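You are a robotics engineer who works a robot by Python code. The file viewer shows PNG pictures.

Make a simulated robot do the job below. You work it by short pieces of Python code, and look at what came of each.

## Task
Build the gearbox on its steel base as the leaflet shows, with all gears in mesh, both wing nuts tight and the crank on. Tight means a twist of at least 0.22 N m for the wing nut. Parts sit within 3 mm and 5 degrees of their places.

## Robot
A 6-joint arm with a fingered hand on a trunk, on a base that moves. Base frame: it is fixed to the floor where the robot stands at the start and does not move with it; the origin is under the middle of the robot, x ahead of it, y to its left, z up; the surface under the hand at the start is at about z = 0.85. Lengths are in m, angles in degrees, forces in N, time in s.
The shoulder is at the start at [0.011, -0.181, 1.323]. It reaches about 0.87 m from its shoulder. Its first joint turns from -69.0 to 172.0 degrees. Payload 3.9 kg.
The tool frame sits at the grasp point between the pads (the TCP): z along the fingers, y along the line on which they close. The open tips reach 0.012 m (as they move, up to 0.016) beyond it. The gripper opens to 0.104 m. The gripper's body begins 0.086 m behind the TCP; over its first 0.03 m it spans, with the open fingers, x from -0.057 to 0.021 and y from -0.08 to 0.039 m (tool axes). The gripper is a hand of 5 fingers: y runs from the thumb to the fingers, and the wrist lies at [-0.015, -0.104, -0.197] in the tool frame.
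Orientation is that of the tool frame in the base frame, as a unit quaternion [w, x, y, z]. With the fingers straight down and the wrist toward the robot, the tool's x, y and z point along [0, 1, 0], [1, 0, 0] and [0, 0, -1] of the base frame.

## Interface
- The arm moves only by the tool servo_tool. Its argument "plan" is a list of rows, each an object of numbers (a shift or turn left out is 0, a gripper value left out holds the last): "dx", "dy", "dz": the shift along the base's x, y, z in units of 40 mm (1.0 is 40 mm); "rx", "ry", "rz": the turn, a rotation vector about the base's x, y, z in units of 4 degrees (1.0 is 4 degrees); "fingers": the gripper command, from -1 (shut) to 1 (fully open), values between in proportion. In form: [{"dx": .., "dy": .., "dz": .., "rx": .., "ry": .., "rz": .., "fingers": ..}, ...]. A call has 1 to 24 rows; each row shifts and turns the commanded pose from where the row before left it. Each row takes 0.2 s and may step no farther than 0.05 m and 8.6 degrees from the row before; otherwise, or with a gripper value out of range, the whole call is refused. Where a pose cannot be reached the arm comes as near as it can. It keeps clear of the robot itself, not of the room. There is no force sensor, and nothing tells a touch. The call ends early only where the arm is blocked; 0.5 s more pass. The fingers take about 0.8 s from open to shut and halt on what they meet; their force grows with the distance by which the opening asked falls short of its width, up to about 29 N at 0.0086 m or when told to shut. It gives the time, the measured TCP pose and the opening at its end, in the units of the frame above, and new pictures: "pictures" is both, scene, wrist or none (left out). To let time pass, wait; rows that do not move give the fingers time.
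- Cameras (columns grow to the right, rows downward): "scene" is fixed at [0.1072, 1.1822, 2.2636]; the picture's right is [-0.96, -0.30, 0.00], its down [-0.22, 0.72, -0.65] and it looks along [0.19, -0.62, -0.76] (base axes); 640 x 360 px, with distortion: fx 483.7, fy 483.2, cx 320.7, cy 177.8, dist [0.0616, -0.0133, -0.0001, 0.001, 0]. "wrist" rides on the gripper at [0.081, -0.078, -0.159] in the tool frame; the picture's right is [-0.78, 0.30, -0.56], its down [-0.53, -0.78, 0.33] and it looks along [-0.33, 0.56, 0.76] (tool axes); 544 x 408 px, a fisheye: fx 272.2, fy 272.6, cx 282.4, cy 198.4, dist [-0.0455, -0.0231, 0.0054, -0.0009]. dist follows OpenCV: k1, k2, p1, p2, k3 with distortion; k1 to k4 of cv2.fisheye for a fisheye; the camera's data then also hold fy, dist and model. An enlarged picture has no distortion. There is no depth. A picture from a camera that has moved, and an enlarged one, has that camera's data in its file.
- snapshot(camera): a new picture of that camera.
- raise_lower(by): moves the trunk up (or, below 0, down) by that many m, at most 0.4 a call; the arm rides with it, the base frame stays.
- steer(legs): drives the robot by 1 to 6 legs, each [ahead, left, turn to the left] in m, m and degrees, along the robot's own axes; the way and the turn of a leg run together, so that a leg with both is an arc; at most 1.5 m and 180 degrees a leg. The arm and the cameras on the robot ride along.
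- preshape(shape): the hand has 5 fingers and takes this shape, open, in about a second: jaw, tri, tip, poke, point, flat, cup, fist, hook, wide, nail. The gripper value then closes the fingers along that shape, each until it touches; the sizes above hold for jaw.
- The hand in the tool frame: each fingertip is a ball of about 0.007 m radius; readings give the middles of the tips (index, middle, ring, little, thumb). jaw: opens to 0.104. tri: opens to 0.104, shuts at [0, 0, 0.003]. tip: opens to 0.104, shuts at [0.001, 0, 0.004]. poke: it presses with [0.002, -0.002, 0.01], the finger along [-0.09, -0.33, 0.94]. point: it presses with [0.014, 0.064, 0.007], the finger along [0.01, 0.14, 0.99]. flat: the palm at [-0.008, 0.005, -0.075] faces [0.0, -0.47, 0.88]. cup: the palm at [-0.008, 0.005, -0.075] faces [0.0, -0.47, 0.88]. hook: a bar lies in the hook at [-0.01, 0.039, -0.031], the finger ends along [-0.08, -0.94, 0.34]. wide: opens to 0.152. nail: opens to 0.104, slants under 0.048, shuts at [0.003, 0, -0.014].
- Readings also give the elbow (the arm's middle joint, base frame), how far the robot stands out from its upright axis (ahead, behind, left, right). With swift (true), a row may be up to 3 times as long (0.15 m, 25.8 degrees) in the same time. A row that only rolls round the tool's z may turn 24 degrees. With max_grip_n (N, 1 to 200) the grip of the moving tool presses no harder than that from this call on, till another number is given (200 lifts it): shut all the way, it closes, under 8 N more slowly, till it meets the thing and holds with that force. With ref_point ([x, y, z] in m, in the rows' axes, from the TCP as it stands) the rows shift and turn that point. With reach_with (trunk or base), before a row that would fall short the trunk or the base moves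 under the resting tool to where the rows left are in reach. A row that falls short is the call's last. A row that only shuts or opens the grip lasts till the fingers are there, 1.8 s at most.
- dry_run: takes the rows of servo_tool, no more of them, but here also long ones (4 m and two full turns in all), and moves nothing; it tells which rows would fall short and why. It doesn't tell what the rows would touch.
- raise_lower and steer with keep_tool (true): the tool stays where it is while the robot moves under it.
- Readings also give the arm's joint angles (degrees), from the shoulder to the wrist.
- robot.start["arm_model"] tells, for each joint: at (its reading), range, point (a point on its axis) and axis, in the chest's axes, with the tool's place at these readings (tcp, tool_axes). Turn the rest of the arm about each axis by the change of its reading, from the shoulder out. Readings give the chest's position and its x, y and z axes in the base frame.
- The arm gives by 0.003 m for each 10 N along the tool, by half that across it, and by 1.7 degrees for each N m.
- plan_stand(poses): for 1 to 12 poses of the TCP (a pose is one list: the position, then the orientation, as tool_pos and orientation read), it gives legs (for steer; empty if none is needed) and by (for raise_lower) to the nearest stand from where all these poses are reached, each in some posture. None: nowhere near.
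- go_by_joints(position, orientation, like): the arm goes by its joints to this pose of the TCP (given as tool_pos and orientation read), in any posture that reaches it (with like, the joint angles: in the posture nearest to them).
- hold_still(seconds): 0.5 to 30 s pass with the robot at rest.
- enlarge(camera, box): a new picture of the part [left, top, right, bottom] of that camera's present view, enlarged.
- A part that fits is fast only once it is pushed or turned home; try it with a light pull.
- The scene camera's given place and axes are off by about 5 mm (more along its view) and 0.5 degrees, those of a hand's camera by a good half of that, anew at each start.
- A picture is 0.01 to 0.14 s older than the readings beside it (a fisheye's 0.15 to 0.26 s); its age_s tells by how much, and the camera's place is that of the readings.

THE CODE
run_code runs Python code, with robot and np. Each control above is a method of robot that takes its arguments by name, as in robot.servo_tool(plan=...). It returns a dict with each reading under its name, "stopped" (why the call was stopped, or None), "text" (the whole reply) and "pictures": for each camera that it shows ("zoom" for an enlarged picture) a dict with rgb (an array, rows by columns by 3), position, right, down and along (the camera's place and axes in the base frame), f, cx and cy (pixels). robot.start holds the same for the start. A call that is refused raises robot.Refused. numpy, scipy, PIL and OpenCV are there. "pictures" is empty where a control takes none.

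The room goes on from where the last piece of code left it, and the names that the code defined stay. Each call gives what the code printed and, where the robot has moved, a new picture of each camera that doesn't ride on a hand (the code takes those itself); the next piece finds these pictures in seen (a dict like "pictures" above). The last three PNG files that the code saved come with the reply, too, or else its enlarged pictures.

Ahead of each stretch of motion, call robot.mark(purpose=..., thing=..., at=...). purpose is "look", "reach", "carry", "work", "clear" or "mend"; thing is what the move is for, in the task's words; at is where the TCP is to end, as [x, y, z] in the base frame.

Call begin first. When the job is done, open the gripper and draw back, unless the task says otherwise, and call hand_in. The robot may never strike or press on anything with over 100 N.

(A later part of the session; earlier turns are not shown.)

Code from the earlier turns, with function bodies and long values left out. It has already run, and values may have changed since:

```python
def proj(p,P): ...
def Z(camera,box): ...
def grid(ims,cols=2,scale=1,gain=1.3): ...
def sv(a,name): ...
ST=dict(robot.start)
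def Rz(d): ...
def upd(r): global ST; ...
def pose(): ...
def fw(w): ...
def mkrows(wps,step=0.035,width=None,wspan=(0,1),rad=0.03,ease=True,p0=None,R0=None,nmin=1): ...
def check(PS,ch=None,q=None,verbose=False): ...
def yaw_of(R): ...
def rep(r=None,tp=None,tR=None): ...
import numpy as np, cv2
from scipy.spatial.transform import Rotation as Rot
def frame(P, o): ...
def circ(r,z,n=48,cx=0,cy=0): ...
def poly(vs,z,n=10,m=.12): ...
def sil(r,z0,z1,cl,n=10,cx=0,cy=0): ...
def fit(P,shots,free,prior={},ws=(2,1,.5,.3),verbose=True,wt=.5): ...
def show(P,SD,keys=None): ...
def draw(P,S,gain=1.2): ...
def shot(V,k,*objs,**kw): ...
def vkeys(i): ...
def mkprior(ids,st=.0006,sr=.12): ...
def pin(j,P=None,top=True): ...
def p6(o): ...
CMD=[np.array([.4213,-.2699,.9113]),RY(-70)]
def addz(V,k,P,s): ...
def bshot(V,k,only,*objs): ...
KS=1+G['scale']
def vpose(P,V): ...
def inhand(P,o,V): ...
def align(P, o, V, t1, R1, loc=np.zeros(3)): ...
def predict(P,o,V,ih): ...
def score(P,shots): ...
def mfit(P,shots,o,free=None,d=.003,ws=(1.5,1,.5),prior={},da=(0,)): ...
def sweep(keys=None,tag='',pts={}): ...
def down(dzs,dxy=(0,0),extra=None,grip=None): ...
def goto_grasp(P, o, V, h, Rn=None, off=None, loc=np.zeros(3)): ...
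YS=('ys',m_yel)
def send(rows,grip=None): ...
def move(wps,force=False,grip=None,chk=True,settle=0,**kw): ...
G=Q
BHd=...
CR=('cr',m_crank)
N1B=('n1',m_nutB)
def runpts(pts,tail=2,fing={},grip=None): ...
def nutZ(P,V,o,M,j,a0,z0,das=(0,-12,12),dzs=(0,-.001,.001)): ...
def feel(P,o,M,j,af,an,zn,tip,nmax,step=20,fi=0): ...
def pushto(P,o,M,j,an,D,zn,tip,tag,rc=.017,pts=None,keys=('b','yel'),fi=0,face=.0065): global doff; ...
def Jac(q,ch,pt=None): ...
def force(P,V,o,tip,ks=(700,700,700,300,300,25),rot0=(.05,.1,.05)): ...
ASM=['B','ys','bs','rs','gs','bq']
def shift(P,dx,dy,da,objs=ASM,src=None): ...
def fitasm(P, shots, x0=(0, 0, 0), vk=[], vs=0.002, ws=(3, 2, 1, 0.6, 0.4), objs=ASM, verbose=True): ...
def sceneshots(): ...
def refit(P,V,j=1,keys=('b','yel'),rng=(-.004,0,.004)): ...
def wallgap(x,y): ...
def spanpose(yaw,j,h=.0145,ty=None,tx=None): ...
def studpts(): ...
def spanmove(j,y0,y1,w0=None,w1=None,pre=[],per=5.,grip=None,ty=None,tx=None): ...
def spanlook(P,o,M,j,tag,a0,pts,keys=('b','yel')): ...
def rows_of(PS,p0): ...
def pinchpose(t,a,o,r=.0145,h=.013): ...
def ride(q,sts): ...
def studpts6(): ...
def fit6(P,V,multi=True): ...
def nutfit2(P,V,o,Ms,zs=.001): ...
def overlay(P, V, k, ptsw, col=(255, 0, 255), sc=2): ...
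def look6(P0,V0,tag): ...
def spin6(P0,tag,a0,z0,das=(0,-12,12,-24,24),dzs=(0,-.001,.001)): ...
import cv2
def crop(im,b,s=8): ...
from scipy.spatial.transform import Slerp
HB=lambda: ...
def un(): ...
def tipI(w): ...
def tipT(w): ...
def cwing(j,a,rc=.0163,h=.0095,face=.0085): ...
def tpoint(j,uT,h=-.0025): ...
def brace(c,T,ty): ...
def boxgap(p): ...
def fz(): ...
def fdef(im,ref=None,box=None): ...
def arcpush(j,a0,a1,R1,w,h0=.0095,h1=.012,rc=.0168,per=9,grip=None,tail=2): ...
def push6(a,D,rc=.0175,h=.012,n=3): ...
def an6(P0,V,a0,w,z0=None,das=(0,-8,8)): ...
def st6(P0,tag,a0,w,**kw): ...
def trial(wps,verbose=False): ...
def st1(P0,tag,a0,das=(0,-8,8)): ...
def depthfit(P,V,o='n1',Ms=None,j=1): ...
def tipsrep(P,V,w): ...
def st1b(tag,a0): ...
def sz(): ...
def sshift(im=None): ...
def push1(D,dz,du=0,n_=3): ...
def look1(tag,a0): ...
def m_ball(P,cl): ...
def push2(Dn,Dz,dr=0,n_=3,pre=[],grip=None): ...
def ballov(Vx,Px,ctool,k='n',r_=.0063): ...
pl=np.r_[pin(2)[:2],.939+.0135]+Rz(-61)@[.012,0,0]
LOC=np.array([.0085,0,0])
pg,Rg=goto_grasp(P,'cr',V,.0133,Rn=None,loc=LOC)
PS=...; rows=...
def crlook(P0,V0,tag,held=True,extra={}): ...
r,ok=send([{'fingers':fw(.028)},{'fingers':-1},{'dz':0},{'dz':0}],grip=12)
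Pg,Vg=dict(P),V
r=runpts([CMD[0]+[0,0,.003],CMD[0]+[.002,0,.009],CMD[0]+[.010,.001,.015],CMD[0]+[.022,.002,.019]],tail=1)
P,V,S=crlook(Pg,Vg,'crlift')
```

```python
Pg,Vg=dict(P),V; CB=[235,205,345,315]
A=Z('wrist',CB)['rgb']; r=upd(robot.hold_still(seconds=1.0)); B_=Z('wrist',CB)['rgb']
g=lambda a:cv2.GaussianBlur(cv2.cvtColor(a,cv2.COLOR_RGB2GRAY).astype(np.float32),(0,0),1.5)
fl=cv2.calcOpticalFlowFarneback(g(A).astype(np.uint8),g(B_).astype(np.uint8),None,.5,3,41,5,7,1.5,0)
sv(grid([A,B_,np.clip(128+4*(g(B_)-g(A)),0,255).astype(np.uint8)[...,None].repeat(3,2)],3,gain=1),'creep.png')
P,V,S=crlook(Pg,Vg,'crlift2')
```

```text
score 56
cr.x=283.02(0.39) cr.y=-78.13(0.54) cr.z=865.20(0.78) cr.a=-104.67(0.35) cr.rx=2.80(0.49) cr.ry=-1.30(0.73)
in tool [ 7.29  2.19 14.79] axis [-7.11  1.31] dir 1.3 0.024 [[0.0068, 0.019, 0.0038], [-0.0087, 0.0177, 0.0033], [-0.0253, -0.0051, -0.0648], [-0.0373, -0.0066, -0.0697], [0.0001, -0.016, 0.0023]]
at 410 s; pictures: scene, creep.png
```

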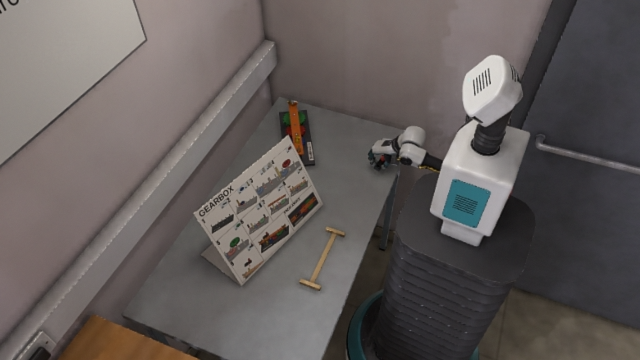

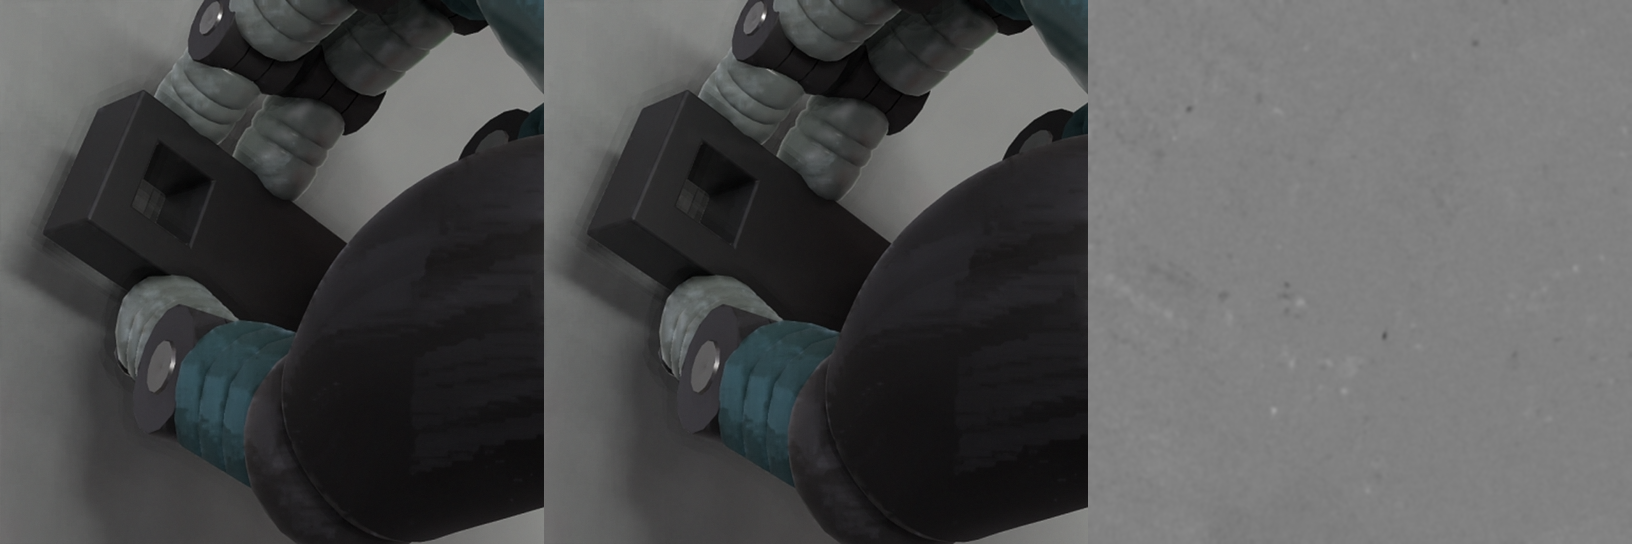

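```python
Pg,Vg=dict(P),V; IHc=inhand(P,'cr',V); doff=np.array([.001,.001,0.])
Rw=Rz(-60.9); Rt=Rw@IHc[1].T; top=np.r_[pin(2)[:2],.952]; pt=top+[0,0,.010]-Rt@IHc[0]; print(pt,yaw_of(Rt),Rt[:,2])
sl=Slerp([0,1],Rot.from_matrix([CMD[1],Rt]))
r=move([(np.array([.42,-.084,.925]),sl(.4).as_matrix()),(np.array([.53,-.083,.978]),sl(.85).as_matrix()),(pt-doff,Rt)],step=.03,rad=.05,settle=2)
print(ST['joint angles'])
def sqpts(): return {'yel':(np.r_[pin(2)[:2],.94],.025),'b':(np.r_[pin(1)[:2],.917],.04),'b2':(np.r_[pin(2)[:2],.917],.04),'label':studpts()['label'],'n':(np.r_[pin(1)[:2],.927],.032)}
P,V,S=crlook(Pg,Vg,'crover',extra=sqpts())
for i in range(3): P['v%s.%d'%(V['id'],i)]=0.
sv(grid([draw(P,S),draw(P,shot(V,'yel',YS)),draw(P,shot(V,'b',BHd)),draw(P,bshot(V,'label',['label'])),draw(P,shot(V,'n',N1B)),V['full']['rgb']],3),'cr7.png')
```

```text
[ 0.6077 -0.0807  0.9775] 30.3015096453138 [ 0.0824 -0.0957 -0.992 ]
check: err 0.0000 margin 16 maxstep 10 (0.099, 'table:elbow') [ 47.   7.   0.  63.  26. -77. -44.]
t=414.2 p=[ 0.6085 -0.0837  0.9737] yaw=30.14 z_axis=[ 0.0829 -0.0961 -0.9919] w=0.024 err_mm=[ 1.8 -2.  -3.8] err_deg=[-0.01 -0.04 -0.16]
[46.9, 6.7, 0.0, 62.8, 26.0, -76.6, -44.3]
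score 59
cr.x=607.09(0.56) cr.y=-77.68(0.22) cr.z=959.27(0.72) cr.a=-61.25(0.44) cr.rx=-0.67(0.71) cr.ry=0.58(0.55)
in tool [ 7.61  1.42 13.85] axis [-6.76  2.17] dir 1.5 0.024 [[0.0068, 0.019, 0.0038], [-0.0087, 0.0177, 0.0033], [-0.0253, -0.0051, -0.0648], [-0.0373, -0.0066, -0.0697], [0.0001, -0.016, 0.0023]]
at 414 s; pictures: scene, cr7.png
```

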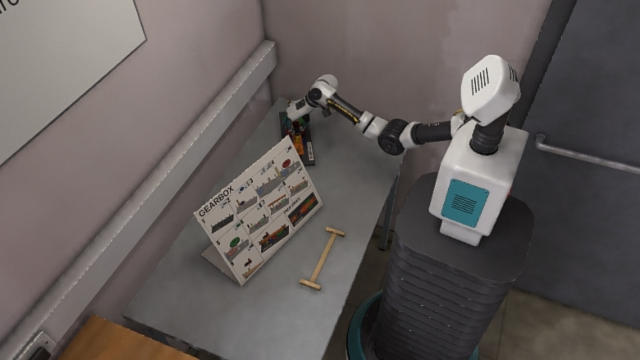

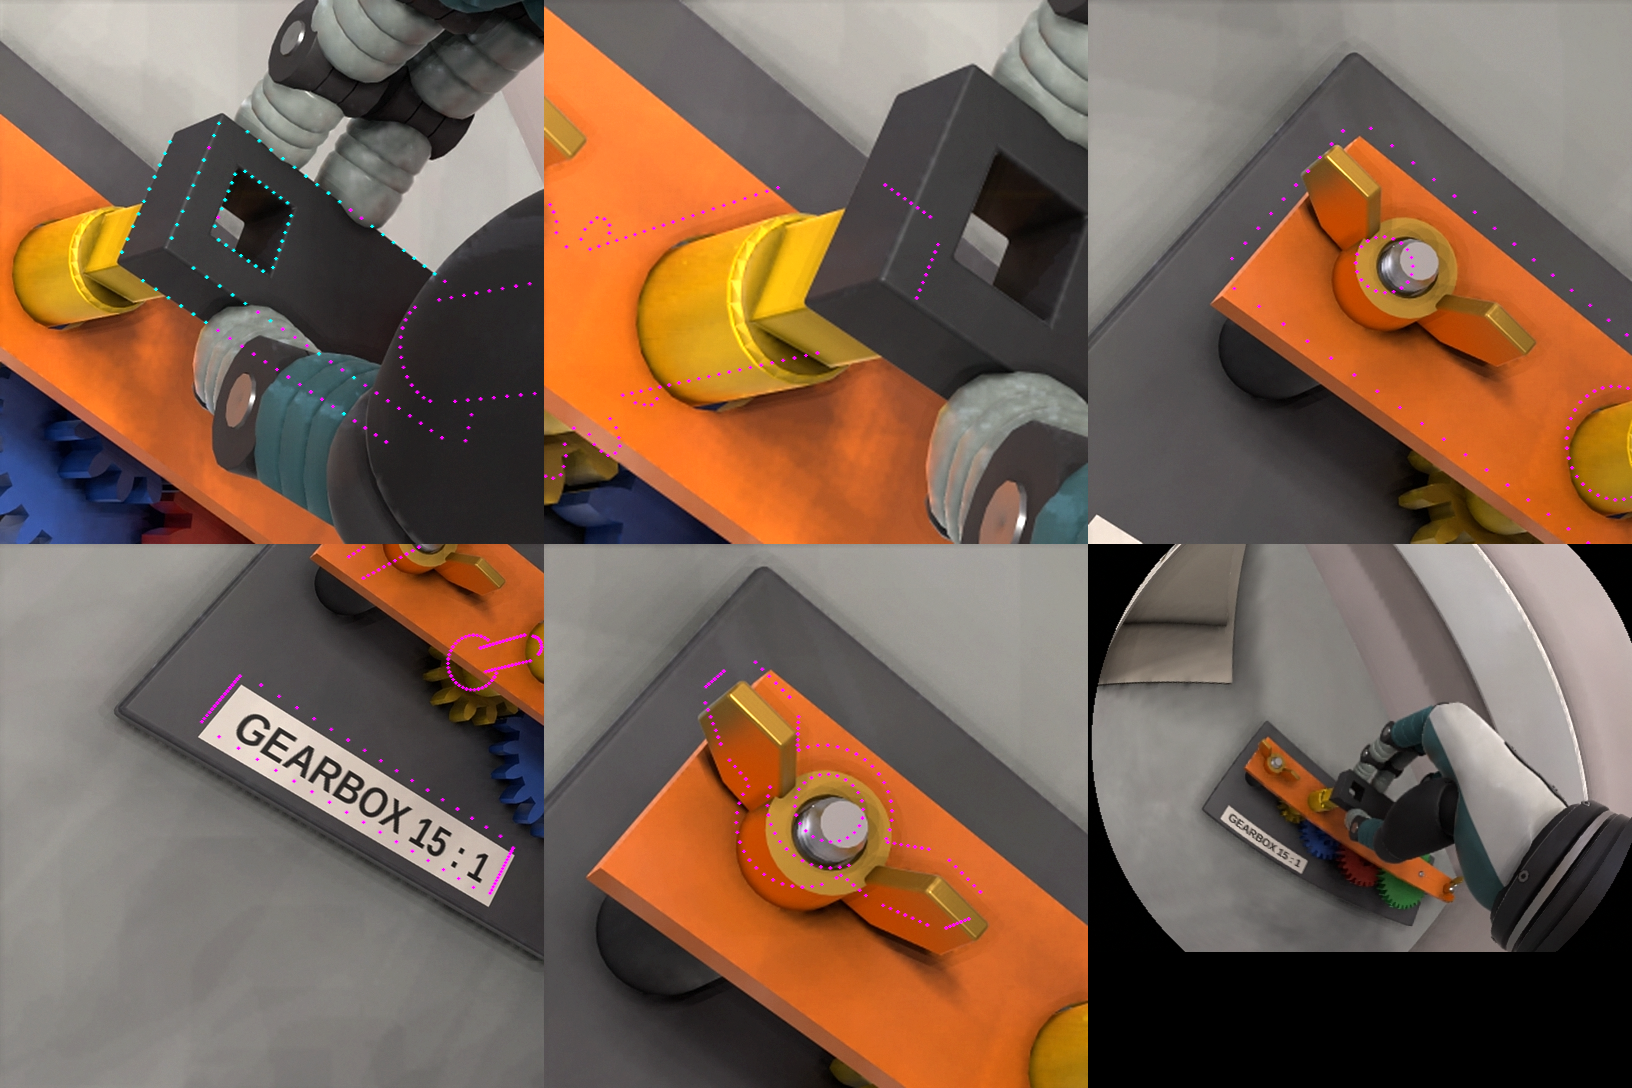

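```python
IHc=inhand(P,'cr',V); Pc0=dict(P)
Q,sh=refit(dict(G),V,1,keys=('b','b2'),rng=(-.004,0,.004))
Q,Sn=nutZ(Q,V,'n1',N1B,1,-73.3,pin(1)[2]-.0145,das=(0,-6,6),dzs=(0,)); Q1_,Ss=depthfit(Q,V)
print({k:round(G[k],4) for k in ('sq','hy','hy2','hy3','ry_')})
def m_sq(P,cl):
    s=P['sq']; E=[dict(name='shaft',g=sil(P['ry_'],.054,P['hy2']-.002,cl,12),sil=True,kind='lum',pol=0,thr=3)]
    cs=np.array([(s,s),(-s,s),(-s,-s),(s,-s)]); u_=cl[:2]/np.linalg.norm(cl[:2]); v_=np.array([-u_[1],u_[0]]); zz=np.linspace(P['hy2']+.001,P['hy2']+.008,8)
    for nm,i in (('l',np.argmax(cs@v_)),('r',np.argmin(cs@v_)),('m',np.argmax(cs@u_))):
        E.append(dict(name=nm,g=(np.c_[np.tile(cs[i],(8,1)),zz],np.tile([*(v_*(-1 if nm=='r' else 1)),0.],(8,1))),kind='lum',pol=0,thr=2))
    g2=poly([(s,s),(-s,s),(-s,-s),(s,-s)],P['hy2'],8,.15); E.append(dict(name='bot',g=g2,kind='lum',pol=0,thr=2,vis=lambda:(g2[1]@cl)>0))
    g3=circ(P['ry_'],P['hy2']-.0005,40); E.append(dict(name='sh',g=g3,kind='lum',pol=0,thr=2,vis=lambda:g3[1][:,:2]@u_>.1))
    return E
SQ=('ys',m_sq); Sq=shot(V,'yel',SQ)
sv(grid([draw(Q,Sq),Sq['p']['rgb'],draw(Q1_,Ss[0])]+[draw(Q,s) for s in sh],3,gain=1),'cr8.png')
```

```text
[124, 121, 119, 116]
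v153.0=1.30(0.23) v153.1=2.80(0.14) v153.2=0.01(0.32) v153.3=-0.06(0.11) v153.4=-0.13(0.12) v153.5=0.03(0.10)
true-cmd [ 3.1038  0.9188 -3.6044]
[50, 50, 48] nut vs stud top [ -0.06  -0.02 -15.05] dir -72.6
fit: 42/0.17 55/0.19
v153.0=1.82(0.32) v153.1=2.87(0.07) v153.2=-0.16(0.68) n1.a=-72.61(0.19)
true-cmd [ 3.6199  0.9829 -3.7747] true-read [1.8316 2.94   0.0533]
{'sq': np.float64(0.0051), 'hy': np.float64(0.0115), 'hy2': 0.073, 'hy3': np.float64(0.0859), 'ry_': np.float64(0.0089)}
at 414 s; pictures: cr8.png
```

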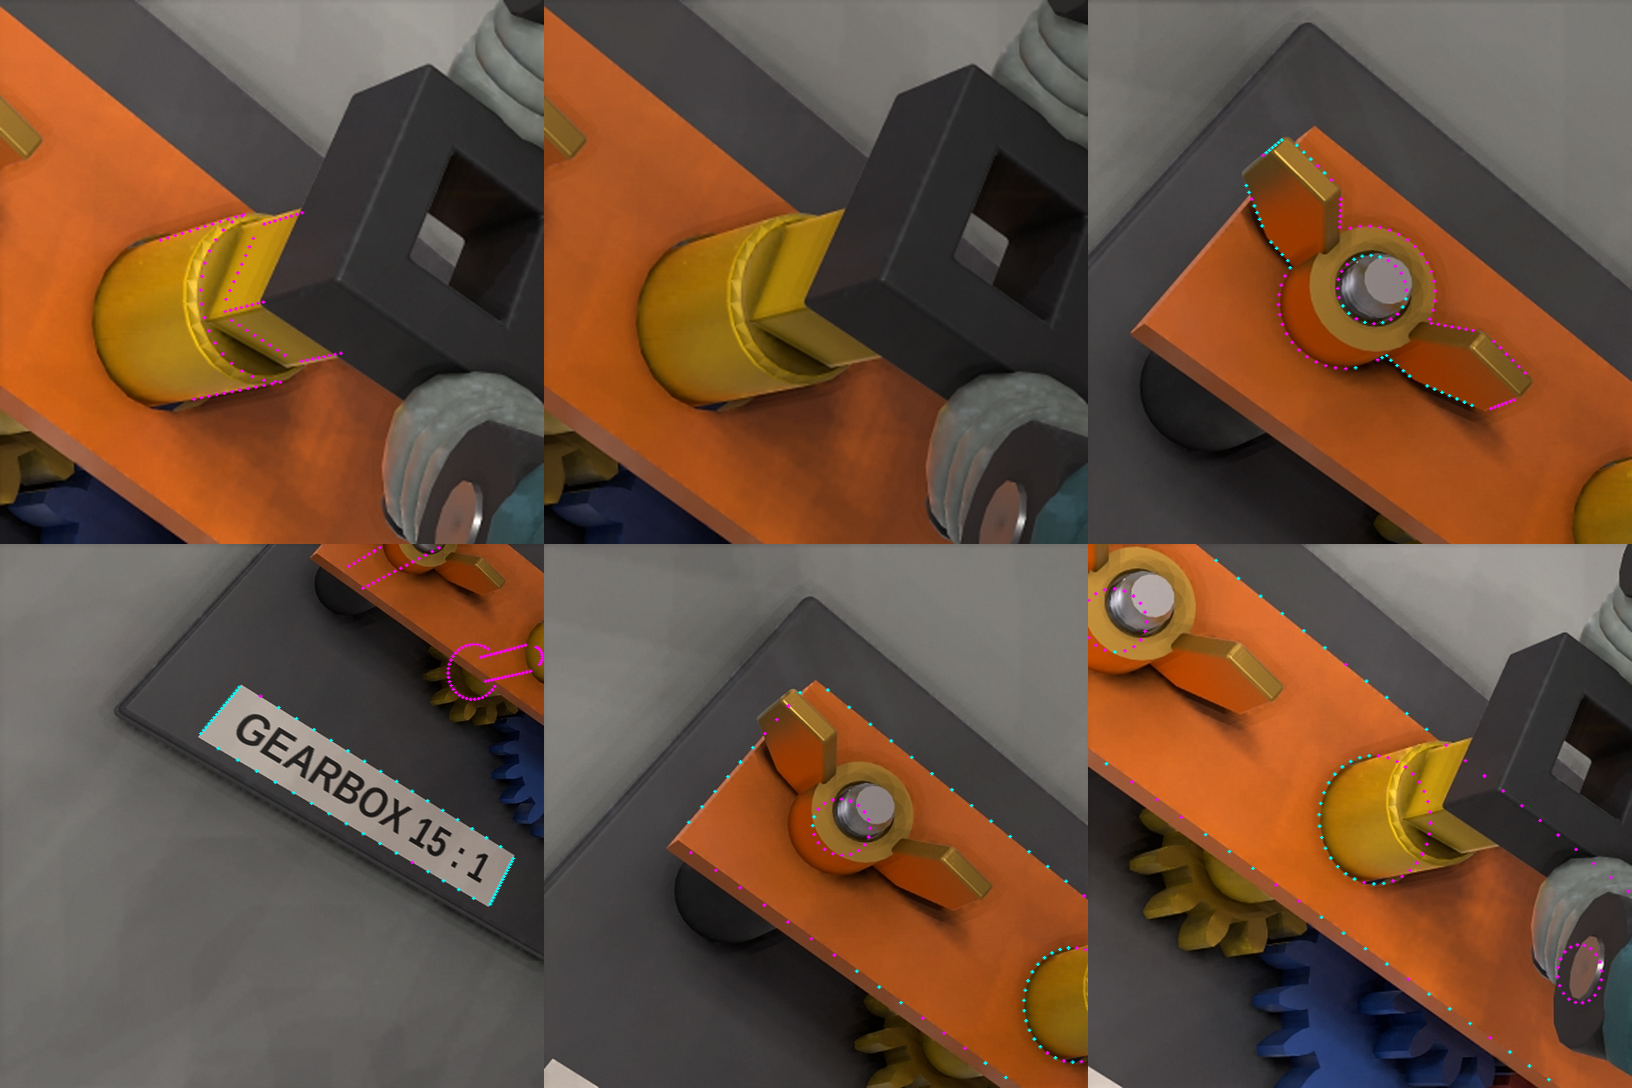

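```python
Q['hy2']=.0708
Q,SD=fit(Q,[Sq],['ys.x','ys.y','ys.a','sq','hy2'],{'sq':(.0052,.0003),'hy2':(.0708,.002)},ws=(1.2,.8,.5,.3)); show(Q,SD); score(Q,[Sq])
ty_,Ry_=frame(Q,'ys'); topq=ty_+KS*Ry_@[0,0,Q['hy3']]; print('square top',topq,'vs pin2',(topq-pin(2))[:2]*1e3,'shoulder z',(ty_+KS*Ry_@[0,0,Q['hy2']])[2])
predict(Q,'cr',V,IHc); t,R_=frame(Q,'cr'); print('crank vs top',(t-topq)*1e3,np.degrees(Q['cr.a']),np.degrees(R_[:2,2]))
sv(grid([draw(Q,Sq),draw(Q,shot(V,'c',CR))],2,gain=1),'cr9.png')
```

```text
fit: 65/0.23
ys.x=606.34(0.57) ys.y=-74.80(0.21) ys.a=122.15(0.58) sq=5.43(0.05) hy2=72.36(0.93)
square top [ 0.6067 -0.0747  0.9522] vs pin2 [-0.5257  0.1097] shoulder z 0.9384576383658119
crank vs top [ 1.7641 -0.2083  7.0837] -61.214897463713406 [0.4537 0.7281]
at 414 s; pictures: cr9.png
```

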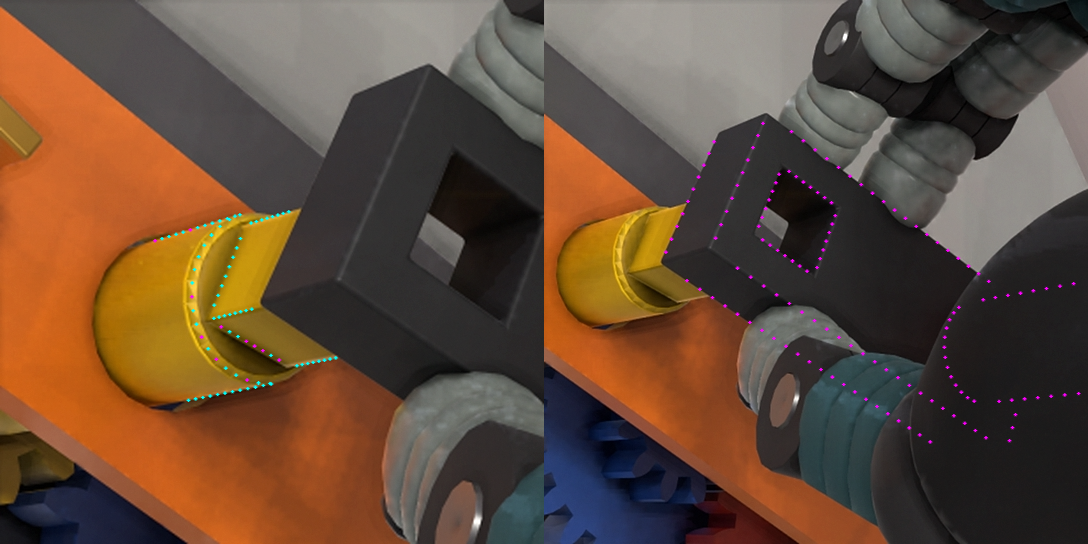

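```python
for k in ('ys.x','ys.y','ys.a','sq','hy2'): G[k]=Q[k]
G['ys.x']+=.0002; G['hy2']=.0720; TOP=topq+[.0002,0,0]; AQ=np.degrees(Q['ys.a'])-180
IHm=(np.array([7.5,1.7,14.15])*1e-3,IHc[1]); predict(Q,'cr',V,IHm); Pg,Vg=dict(Q),V; doff=vpose(Q,V)[0]-CMD[0]
p1,R1=align(Q,'cr',V,TOP+[0,0,.0025],Rz(AQ))
r=move([(p1,R1)],step=.003,settle=2)
def sqlook(P0,V0,tag):
    ih=inhand(P0,'cr',V0); p,R=pose(); pts={'c':(p+R@[0,0,.004],.04)}; pts.update(sqpts()); V=sweep(tag=tag,pts=pts); Q=dict(P0); Q.update({k:G[k] for k in G if k.split('.')[0] in ASM}); vk=vkeys(V['id'])
    for i in range(3): Q[vk[i]]=float((CMD[0]+doff-V['pose'][0])[i])
    sh=[bshot(V,'label',['label']),shot(V,'b',BHd),shot(V,'b2',BHd),shot(V,'n',N1B)]; pr=mkprior([V['id']],.002,.15); pr={k:((Q.get(k,0),v[1]) if k.startswith('v') else v) for k,v in pr.items()}
    Q,SD=fit(Q,sh,vk+['n1.z','n1.a'],{**pr,'n1.z':(HB(),.0005)},ws=(3,2,1,.5),verbose=False); print('score',score(Q,sh),'true-cmd',np.round((vpose(Q,V)[0]-CMD[0])*1e3,2),'n1',round(np.degrees(Q['n1.a']),1))
    predict(Q,'cr',V,ih); S=shot(V,'c',CR)
    Q,SD=mfit(Q,[S],'cr',free=p6('cr'),d=.001,ws=(1.5,1,.5),prior={'cr.z':(Q['cr.z'],.0015),'cr.rx':(Q['cr.rx'],.04),'cr.ry':(Q['cr.ry'],.04)})
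    t,R_=inhand(Q,'cr',V); tw,Rw_=frame(Q,'cr')
    print('in tool',np.round(t*1e3,2),'axis',np.round(np.degrees(R_[:2,2]),2),'| vs square top',np.round((tw-TOP)*1e3,2),'tilt',np.round(np.degrees(Rw_[:2,2]),2),'dir',round(np.degrees(Q['cr.a']),1),ST['width'])
    Sq=shot(V,'yel',SQ); sv(grid([draw(Q,S),S['p']['rgb'],draw(Q,Sq)],3,gain=1),'q%d.png'%V['id']); return Q,V
G['n1.a']=np.radians(-72.6); G['n1.z']=HB(); Pg.update({k:G[k] for k in p6('n1')}); Pg['hy2']=G['hy2']
P,V=sqlook(Pg,Vg,'sq1')
```

```text
check: err 0.0000 margin 30 maxstep 1 (0.131, 'leaf:hand') [ 47.   8.   0.  63.  30. -78. -48.]
t=416.2 p=[ 0.607  -0.0829  0.969 ] yaw=33.59 z_axis=[ 0.098  -0.0707 -0.9927] w=0.0239 err_mm=[ 1.9 -1.2 -4.2] err_deg=[ 0.4  -0.18 -0.  ]
score 141 true-cmd [ 1.72 -0.33 -2.9 ] n1 -72.3
score 62
in tool [ 7.7   1.25 13.67] axis [-5.97  2.1 ] | vs square top [-1.97 -1.2   3.69] tilt [-0.36  0.19] dir -58.1 0.0239
at 416 s; pictures: scene, q154.png
```

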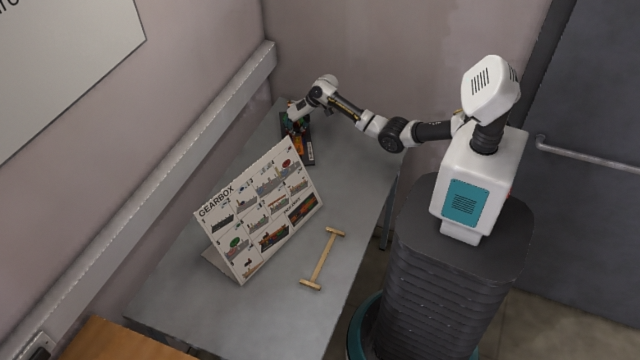

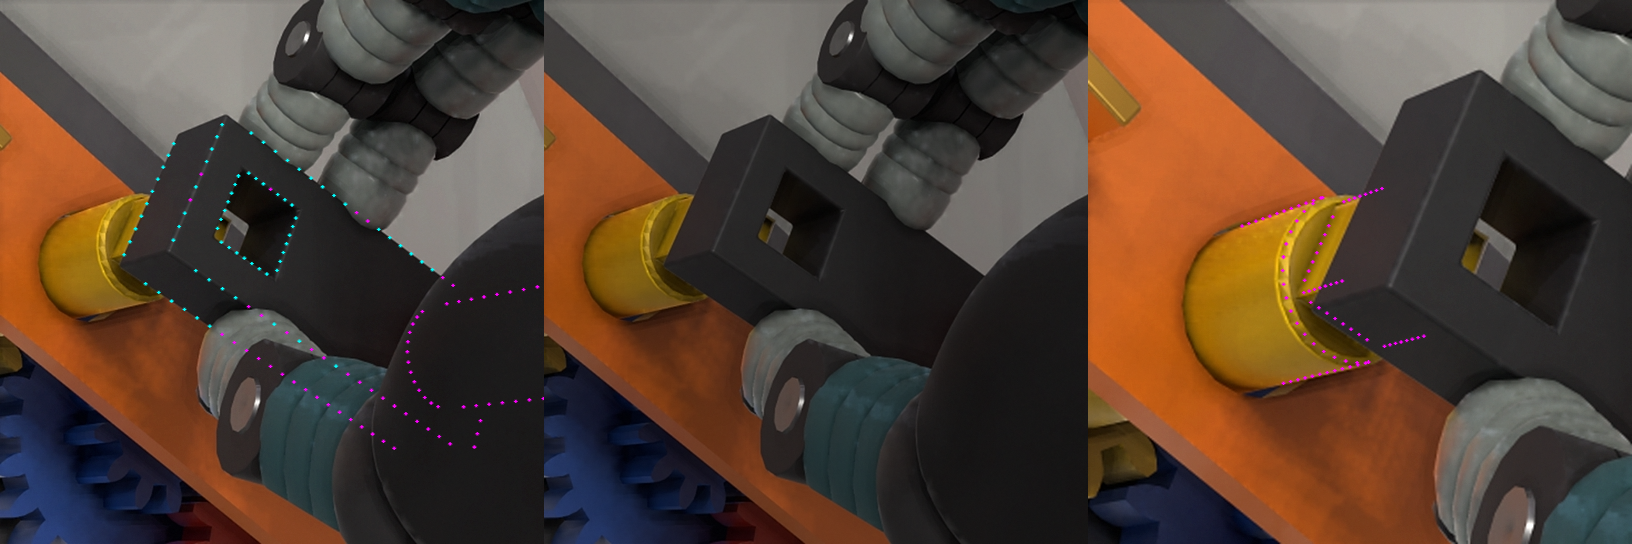

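```python
import inspect, dis
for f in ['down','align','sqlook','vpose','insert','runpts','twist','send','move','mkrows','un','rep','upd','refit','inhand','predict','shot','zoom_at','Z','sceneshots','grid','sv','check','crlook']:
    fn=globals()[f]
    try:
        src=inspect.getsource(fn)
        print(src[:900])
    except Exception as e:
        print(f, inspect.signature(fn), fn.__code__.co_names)
print(CMD, TOP, AQ)
```

```text
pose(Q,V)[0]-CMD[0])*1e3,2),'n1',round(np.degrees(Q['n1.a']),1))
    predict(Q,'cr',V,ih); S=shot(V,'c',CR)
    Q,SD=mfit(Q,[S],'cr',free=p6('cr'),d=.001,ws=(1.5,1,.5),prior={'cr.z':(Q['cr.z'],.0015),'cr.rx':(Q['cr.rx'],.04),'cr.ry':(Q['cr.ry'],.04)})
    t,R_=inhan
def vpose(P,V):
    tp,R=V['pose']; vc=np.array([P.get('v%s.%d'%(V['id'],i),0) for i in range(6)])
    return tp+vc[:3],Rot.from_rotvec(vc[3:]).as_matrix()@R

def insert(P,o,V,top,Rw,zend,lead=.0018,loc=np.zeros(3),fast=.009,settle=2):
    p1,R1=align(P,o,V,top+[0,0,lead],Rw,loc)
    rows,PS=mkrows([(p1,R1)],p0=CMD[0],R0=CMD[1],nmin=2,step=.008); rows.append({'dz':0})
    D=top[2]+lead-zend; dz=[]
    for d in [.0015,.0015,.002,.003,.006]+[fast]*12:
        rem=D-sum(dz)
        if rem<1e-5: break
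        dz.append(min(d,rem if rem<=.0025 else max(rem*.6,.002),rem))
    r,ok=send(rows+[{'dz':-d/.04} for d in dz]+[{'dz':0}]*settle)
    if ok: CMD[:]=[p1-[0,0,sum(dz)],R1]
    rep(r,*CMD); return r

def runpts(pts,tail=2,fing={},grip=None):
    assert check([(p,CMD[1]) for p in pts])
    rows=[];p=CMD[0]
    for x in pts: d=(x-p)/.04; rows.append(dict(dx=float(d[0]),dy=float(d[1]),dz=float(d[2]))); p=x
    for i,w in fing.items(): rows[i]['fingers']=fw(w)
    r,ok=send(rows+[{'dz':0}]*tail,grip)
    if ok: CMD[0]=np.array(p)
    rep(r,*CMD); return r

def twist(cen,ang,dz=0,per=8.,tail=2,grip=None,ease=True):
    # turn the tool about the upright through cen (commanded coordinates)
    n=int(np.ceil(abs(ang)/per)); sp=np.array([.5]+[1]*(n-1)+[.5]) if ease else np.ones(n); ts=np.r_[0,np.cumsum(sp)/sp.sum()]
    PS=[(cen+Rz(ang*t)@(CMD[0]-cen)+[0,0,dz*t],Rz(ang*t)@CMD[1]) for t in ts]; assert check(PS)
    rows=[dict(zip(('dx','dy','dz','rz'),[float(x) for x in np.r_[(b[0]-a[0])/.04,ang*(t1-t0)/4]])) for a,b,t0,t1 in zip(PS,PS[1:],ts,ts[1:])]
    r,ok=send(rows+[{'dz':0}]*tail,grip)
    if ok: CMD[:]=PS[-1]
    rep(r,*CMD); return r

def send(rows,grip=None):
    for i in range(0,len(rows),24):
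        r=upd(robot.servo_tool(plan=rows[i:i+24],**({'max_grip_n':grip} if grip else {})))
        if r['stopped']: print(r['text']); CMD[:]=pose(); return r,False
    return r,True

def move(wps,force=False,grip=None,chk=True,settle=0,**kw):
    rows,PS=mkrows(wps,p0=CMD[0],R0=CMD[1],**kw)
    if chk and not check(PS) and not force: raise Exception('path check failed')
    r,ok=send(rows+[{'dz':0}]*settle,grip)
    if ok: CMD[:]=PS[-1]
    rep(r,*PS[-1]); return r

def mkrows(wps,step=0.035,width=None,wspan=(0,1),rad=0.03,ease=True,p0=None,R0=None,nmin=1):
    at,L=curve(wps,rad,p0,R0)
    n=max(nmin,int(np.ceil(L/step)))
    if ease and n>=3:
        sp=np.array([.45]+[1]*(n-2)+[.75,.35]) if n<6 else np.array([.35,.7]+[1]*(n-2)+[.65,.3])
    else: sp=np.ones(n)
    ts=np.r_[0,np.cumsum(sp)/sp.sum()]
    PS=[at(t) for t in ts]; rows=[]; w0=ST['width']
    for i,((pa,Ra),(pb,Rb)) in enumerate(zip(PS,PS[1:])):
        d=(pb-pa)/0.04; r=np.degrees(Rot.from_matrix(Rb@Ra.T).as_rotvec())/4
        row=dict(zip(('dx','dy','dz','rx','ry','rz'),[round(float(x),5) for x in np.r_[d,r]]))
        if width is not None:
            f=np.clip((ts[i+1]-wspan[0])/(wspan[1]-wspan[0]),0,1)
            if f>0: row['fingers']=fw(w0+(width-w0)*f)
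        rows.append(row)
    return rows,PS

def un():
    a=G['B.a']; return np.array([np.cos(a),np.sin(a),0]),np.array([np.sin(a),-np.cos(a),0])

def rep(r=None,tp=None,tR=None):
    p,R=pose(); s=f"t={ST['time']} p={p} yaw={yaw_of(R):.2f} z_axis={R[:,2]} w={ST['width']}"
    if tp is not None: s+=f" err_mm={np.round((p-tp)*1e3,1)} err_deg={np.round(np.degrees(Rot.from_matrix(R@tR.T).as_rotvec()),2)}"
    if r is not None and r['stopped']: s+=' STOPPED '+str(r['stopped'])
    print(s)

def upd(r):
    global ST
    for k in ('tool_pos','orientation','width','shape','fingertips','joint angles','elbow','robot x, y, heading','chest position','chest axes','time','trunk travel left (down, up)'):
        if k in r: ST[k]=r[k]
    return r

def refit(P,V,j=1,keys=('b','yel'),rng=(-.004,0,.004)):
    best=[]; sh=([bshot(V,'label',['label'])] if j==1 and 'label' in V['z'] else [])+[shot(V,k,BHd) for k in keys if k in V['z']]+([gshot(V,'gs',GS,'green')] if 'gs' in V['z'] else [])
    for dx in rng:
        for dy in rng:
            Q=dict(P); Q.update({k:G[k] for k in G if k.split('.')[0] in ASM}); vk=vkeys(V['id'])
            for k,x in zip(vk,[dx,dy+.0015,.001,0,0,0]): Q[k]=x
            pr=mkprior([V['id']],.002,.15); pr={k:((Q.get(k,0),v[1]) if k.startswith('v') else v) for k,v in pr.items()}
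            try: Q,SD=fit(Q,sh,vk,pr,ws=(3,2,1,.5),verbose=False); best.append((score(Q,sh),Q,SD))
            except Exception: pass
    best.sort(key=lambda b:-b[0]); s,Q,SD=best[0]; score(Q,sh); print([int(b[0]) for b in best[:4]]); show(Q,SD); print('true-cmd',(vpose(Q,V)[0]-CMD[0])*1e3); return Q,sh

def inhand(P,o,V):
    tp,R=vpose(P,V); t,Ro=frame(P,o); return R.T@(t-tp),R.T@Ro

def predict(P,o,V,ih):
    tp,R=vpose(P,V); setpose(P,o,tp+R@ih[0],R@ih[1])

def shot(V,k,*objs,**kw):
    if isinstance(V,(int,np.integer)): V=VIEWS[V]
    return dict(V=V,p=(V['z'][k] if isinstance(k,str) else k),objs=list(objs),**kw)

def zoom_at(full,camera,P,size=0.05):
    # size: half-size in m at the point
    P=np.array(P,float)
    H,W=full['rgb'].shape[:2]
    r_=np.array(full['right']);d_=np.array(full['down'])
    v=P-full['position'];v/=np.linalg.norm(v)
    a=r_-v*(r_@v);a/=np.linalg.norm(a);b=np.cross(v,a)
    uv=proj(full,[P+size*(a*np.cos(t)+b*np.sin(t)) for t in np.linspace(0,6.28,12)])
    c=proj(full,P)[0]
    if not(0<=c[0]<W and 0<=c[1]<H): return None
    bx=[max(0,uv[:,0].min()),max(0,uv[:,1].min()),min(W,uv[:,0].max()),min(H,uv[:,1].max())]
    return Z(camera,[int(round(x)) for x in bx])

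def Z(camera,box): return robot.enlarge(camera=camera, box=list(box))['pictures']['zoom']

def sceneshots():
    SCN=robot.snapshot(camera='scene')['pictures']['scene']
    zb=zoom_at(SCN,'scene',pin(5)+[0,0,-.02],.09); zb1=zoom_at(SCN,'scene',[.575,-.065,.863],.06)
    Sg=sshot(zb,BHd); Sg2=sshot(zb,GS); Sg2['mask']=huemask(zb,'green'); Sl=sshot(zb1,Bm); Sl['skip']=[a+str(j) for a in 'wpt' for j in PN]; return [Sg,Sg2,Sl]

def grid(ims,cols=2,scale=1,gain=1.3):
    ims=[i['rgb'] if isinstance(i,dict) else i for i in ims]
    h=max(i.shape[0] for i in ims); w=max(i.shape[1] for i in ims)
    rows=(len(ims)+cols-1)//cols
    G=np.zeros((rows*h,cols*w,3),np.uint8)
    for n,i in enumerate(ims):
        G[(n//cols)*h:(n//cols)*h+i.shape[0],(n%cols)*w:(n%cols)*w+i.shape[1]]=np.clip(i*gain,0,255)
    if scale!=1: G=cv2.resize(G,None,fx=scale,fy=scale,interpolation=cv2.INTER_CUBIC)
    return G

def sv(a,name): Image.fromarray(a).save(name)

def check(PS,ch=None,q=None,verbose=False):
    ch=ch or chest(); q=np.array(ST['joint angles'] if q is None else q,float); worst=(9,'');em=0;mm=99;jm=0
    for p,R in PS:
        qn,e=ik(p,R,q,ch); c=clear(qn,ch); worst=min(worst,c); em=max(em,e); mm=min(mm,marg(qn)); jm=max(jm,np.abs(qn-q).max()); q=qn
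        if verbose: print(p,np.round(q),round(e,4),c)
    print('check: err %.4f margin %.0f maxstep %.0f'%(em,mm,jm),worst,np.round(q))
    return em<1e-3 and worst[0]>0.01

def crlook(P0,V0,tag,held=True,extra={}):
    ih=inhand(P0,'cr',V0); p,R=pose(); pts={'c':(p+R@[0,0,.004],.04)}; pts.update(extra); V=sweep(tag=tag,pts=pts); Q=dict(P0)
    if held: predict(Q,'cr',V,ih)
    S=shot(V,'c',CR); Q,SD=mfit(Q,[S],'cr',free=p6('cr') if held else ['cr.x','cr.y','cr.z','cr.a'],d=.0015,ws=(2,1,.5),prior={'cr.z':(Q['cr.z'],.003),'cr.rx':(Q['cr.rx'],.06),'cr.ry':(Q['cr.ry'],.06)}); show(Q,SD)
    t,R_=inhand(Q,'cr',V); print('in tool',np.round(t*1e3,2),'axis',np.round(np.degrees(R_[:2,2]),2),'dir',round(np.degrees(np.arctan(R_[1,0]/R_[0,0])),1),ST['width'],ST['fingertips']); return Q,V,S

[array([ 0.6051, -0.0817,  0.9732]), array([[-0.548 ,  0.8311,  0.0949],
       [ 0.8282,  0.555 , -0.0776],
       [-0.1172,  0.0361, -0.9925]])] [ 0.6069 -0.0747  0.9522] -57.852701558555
at 416 s; pictures: none, as the robot has not moved
```

```python
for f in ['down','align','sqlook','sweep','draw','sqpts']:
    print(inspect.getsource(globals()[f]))
print(list(V['z'].keys()), V['id'])
print(np.round(np.array(ST['fingertips']),4), ST['width'], pose())
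```

```text
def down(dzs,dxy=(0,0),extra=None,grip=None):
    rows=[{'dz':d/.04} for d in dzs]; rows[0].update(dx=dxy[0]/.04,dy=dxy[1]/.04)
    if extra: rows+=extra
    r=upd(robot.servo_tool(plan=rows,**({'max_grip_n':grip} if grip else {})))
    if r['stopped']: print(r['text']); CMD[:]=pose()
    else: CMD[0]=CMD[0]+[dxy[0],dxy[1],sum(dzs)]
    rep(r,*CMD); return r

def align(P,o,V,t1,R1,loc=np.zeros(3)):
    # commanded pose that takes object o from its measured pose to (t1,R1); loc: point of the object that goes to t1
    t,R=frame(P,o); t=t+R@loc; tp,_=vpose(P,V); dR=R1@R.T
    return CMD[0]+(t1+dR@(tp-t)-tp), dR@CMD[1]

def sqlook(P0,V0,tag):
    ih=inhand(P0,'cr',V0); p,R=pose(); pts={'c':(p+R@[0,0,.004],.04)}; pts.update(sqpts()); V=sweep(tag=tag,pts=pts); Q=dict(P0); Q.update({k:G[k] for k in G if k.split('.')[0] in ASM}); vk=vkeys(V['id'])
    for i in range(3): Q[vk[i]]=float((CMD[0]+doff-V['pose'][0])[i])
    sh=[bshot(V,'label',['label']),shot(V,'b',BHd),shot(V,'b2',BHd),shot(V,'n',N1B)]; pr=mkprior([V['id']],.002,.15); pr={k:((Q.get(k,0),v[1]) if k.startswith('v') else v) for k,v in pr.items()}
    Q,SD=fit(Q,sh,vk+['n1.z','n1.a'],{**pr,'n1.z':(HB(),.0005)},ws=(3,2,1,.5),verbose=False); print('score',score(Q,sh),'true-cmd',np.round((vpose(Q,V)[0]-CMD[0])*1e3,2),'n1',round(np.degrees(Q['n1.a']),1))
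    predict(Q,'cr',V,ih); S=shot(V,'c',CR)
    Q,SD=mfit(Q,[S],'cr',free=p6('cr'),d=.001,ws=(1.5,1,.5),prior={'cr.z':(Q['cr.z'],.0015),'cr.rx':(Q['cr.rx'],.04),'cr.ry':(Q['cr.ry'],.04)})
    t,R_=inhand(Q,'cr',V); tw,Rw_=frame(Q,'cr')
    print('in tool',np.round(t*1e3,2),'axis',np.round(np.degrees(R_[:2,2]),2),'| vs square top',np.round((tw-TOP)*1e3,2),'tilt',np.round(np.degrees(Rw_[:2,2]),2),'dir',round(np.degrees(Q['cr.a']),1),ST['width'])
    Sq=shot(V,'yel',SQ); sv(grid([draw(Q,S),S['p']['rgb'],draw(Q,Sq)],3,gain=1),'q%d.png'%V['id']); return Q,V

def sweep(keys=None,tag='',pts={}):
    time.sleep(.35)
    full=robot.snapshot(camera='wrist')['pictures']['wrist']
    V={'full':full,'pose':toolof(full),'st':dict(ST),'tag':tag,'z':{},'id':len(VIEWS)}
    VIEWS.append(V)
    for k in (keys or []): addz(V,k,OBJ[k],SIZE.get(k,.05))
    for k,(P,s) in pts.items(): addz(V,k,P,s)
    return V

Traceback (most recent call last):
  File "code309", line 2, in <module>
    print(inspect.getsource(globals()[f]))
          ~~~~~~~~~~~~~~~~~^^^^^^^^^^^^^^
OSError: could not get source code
at 416 s; pictures: none, as the robot has not moved
```

```python
Pg,Vg=dict(P),V; doff=vpose(P,V)[0]-CMD[0]
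t,R_=frame(P,'cr'); print((t-TOP)*1e3, doff*1e3)
robot.mark(purpose='carry',thing='crank',at=[float(x) for x in pose()[0]+[.002,.0012,-.018]])
r=down([-.0017],dxy=(.0020,.0012),extra=[{'dz':0}]*2)
P,V=sqlook(Pg,Vg,'over square 3')
```

```text
[-1.9681 -1.1952  3.6945] [ 1.721  -0.3321 -2.8984]
t=416.9 p=[ 0.6083 -0.0817  0.9671] yaw=33.59 z_axis=[ 0.098  -0.0707 -0.9927] w=0.0239 err_mm=[ 1.2 -1.2 -4.4] err_deg=[ 0.4  -0.18 -0.  ]
score 168 true-cmd [ 2.03  0.22 -4.07] n1 -72.6
score 67
in tool [ 7.7   1.12 13.46] axis [-5.62  2.25] | vs square top [0.24 0.49 1.01] tilt [-0.58  0.63] dir -58.2 0.0239
at 417 s; pictures: scene, q155.png
```

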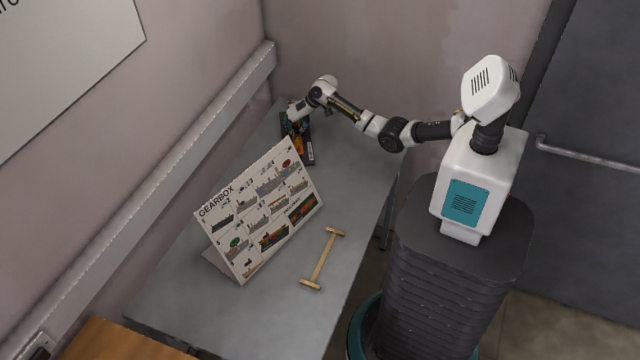

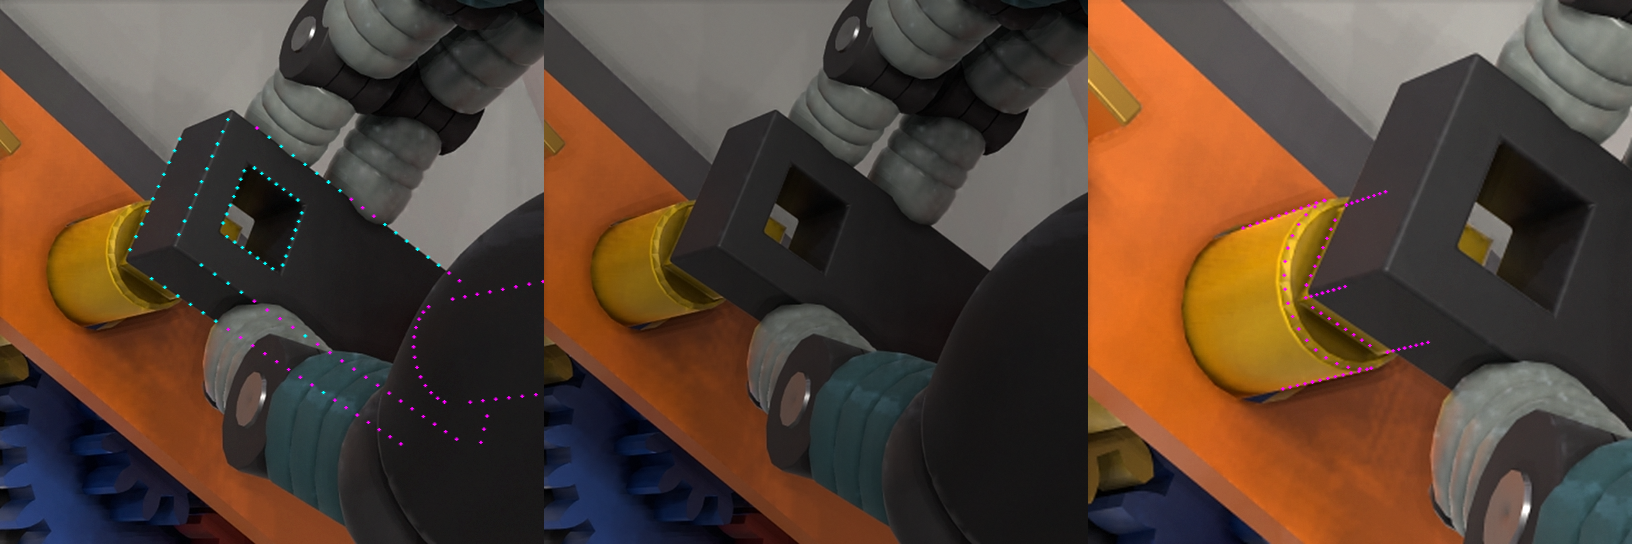

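```python
t,R_=frame(P,'cr')
z=addz(V,'hole',t+[0,0,.004],.014)
zz=V['z']['hole']
S=shot(V,'hole',CR); Sq=shot(V,'hole',SQ)
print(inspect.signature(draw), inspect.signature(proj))
a=draw(P,S); b=draw(P,Sq)
sv(grid([a,zz['rgb'],b],3,gain=1.3),'h.png')
print(zz['position'],zz['along'],zz['f'])
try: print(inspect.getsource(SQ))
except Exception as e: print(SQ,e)
```

```text
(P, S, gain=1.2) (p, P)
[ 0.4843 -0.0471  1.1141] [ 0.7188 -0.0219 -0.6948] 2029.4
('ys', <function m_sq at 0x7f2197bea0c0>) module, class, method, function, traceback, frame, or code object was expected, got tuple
at 417 s; pictures: h.png
```

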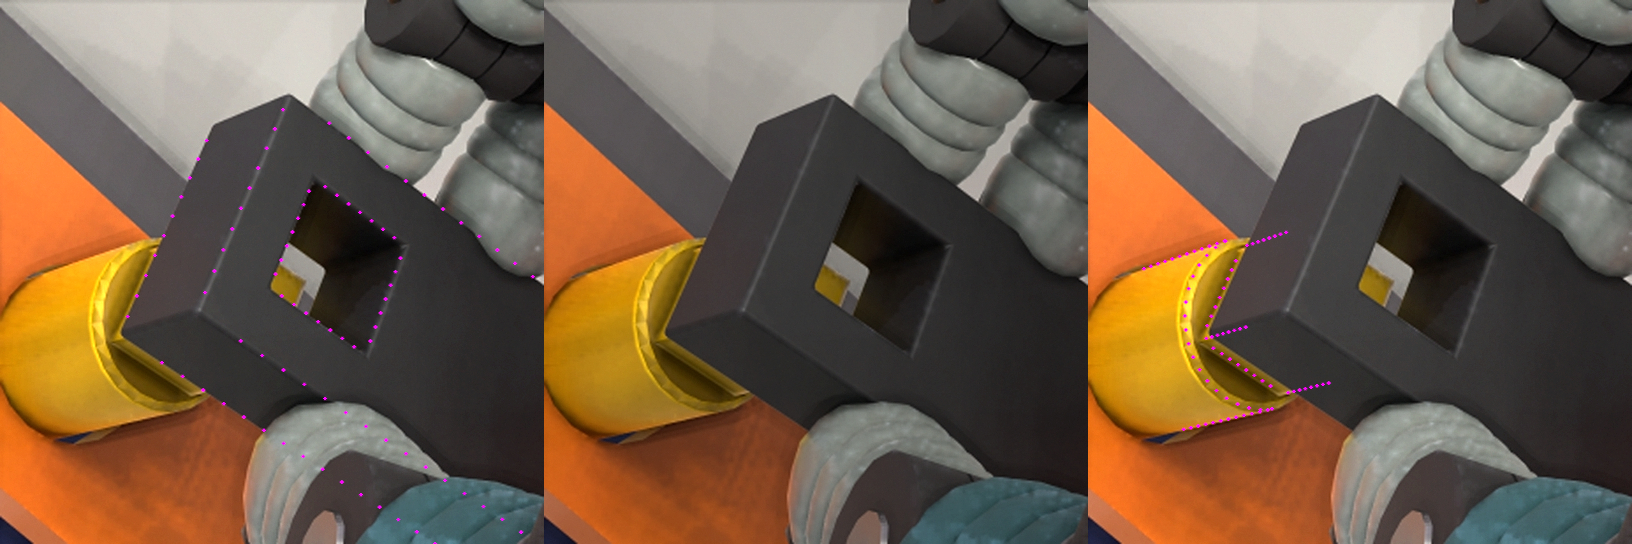

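```python
t,R_=frame(P,'cr'); cq=P['cq']
d=V['full']['position']
tp_true,Rt=vpose(P,V); 
# camera correction
tp0,R0=V['pose']
def pr_true(X):
    X=np.atleast_2d(X); Xn=(R0@(Rt.T@(X-tp_true).T)).T+tp0
    return proj(zz,Xn)
def ray_true(uv):
    v=np.array(zz['along'])+np.array(zz['right'])*(uv[0]-zz['cx'])/zz['f']+np.array(zz['down'])*(uv[1]-zz['cy'])/zz['f']
    o=tp_true+Rt@(R0.T@(np.array(zz['position'])-tp0)); return o,Rt@(R0.T@v)
for sx in (1,-1):
    for sy in (1,-1):
        print(sx,sy,'hole low',pr_true(t+R_@[sx*cq,sy*cq,0]),'hole top',pr_true(t+R_@[sx*cq,sy*cq,P['ch_']]),'sq top',pr_true(TOP+Rz(AQ)@[sx*.0055,sy*.0055,0]))
im=cv2.resize(np.clip(zz['rgb'][220:340,250:370]*1.3,0,255).astype(np.uint8),None,fx=7,fy=7,interpolation=cv2.INTER_CUBIC); sv(im,'h2.png')
```

```text
1 1 hole low [[340.0372 229.3571]] hole top [[419.9772 204.0889]] sq top [[329.0885 237.6571]]
1 -1 hole low [[300.6081 331.9577]] hole top [[381.6781 310.5917]] sq top [[293.0668 332.86  ]]
-1 1 hole low [[252.8311 166.2114]] hole top [[330.6214 137.3918]] sq top [[249.0569 179.7823]]
-1 -1 hole low [[209.2731 268.9386]] hole top [[287.9392 243.9882]] sq top [[209.5219 275.1943]]
at 417 s; pictures: h2.png
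```

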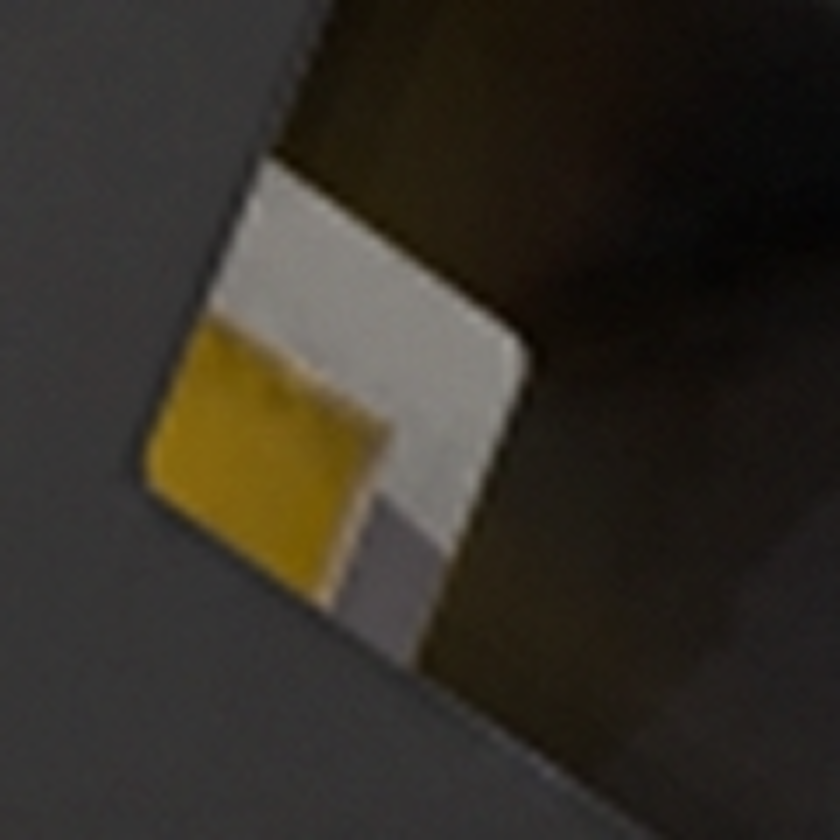

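```python
Pg,Vg=dict(P),V; doff=vpose(P,V)[0]-CMD[0]
r=down([-.0012,-.0011,-.0012],dxy=(-.0005,-.0005),extra=[{'dz':0}]*2)
P,V=sqlook(Pg,Vg,'start on square')
t,R_=frame(P,'cr'); addz(V,'hole',t+[0,0,.004],.014); zz=V['z']['hole']; sv(grid([zz['rgb']],1,scale=1.6),'h.png')
```

```text
t=418.0 p=[ 0.6088 -0.0828  0.9653] yaw=33.59 z_axis=[ 0.098  -0.0707 -0.9927] w=0.0239 err_mm=[ 2.2 -1.8 -2.7] err_deg=[ 0.4  -0.18 -0.  ]
score 163 true-cmd [ 2.37 -0.03 -2.67] n1 -72.6
score 63
in tool [ 7.73  1.16 13.52] axis [-5.45  2.31] | vs square top [ 0.1  -0.23 -1.16] tilt [-0.59  0.84] dir -58.3 0.0239
at 418 s; pictures: scene, q156.png, h.png
```

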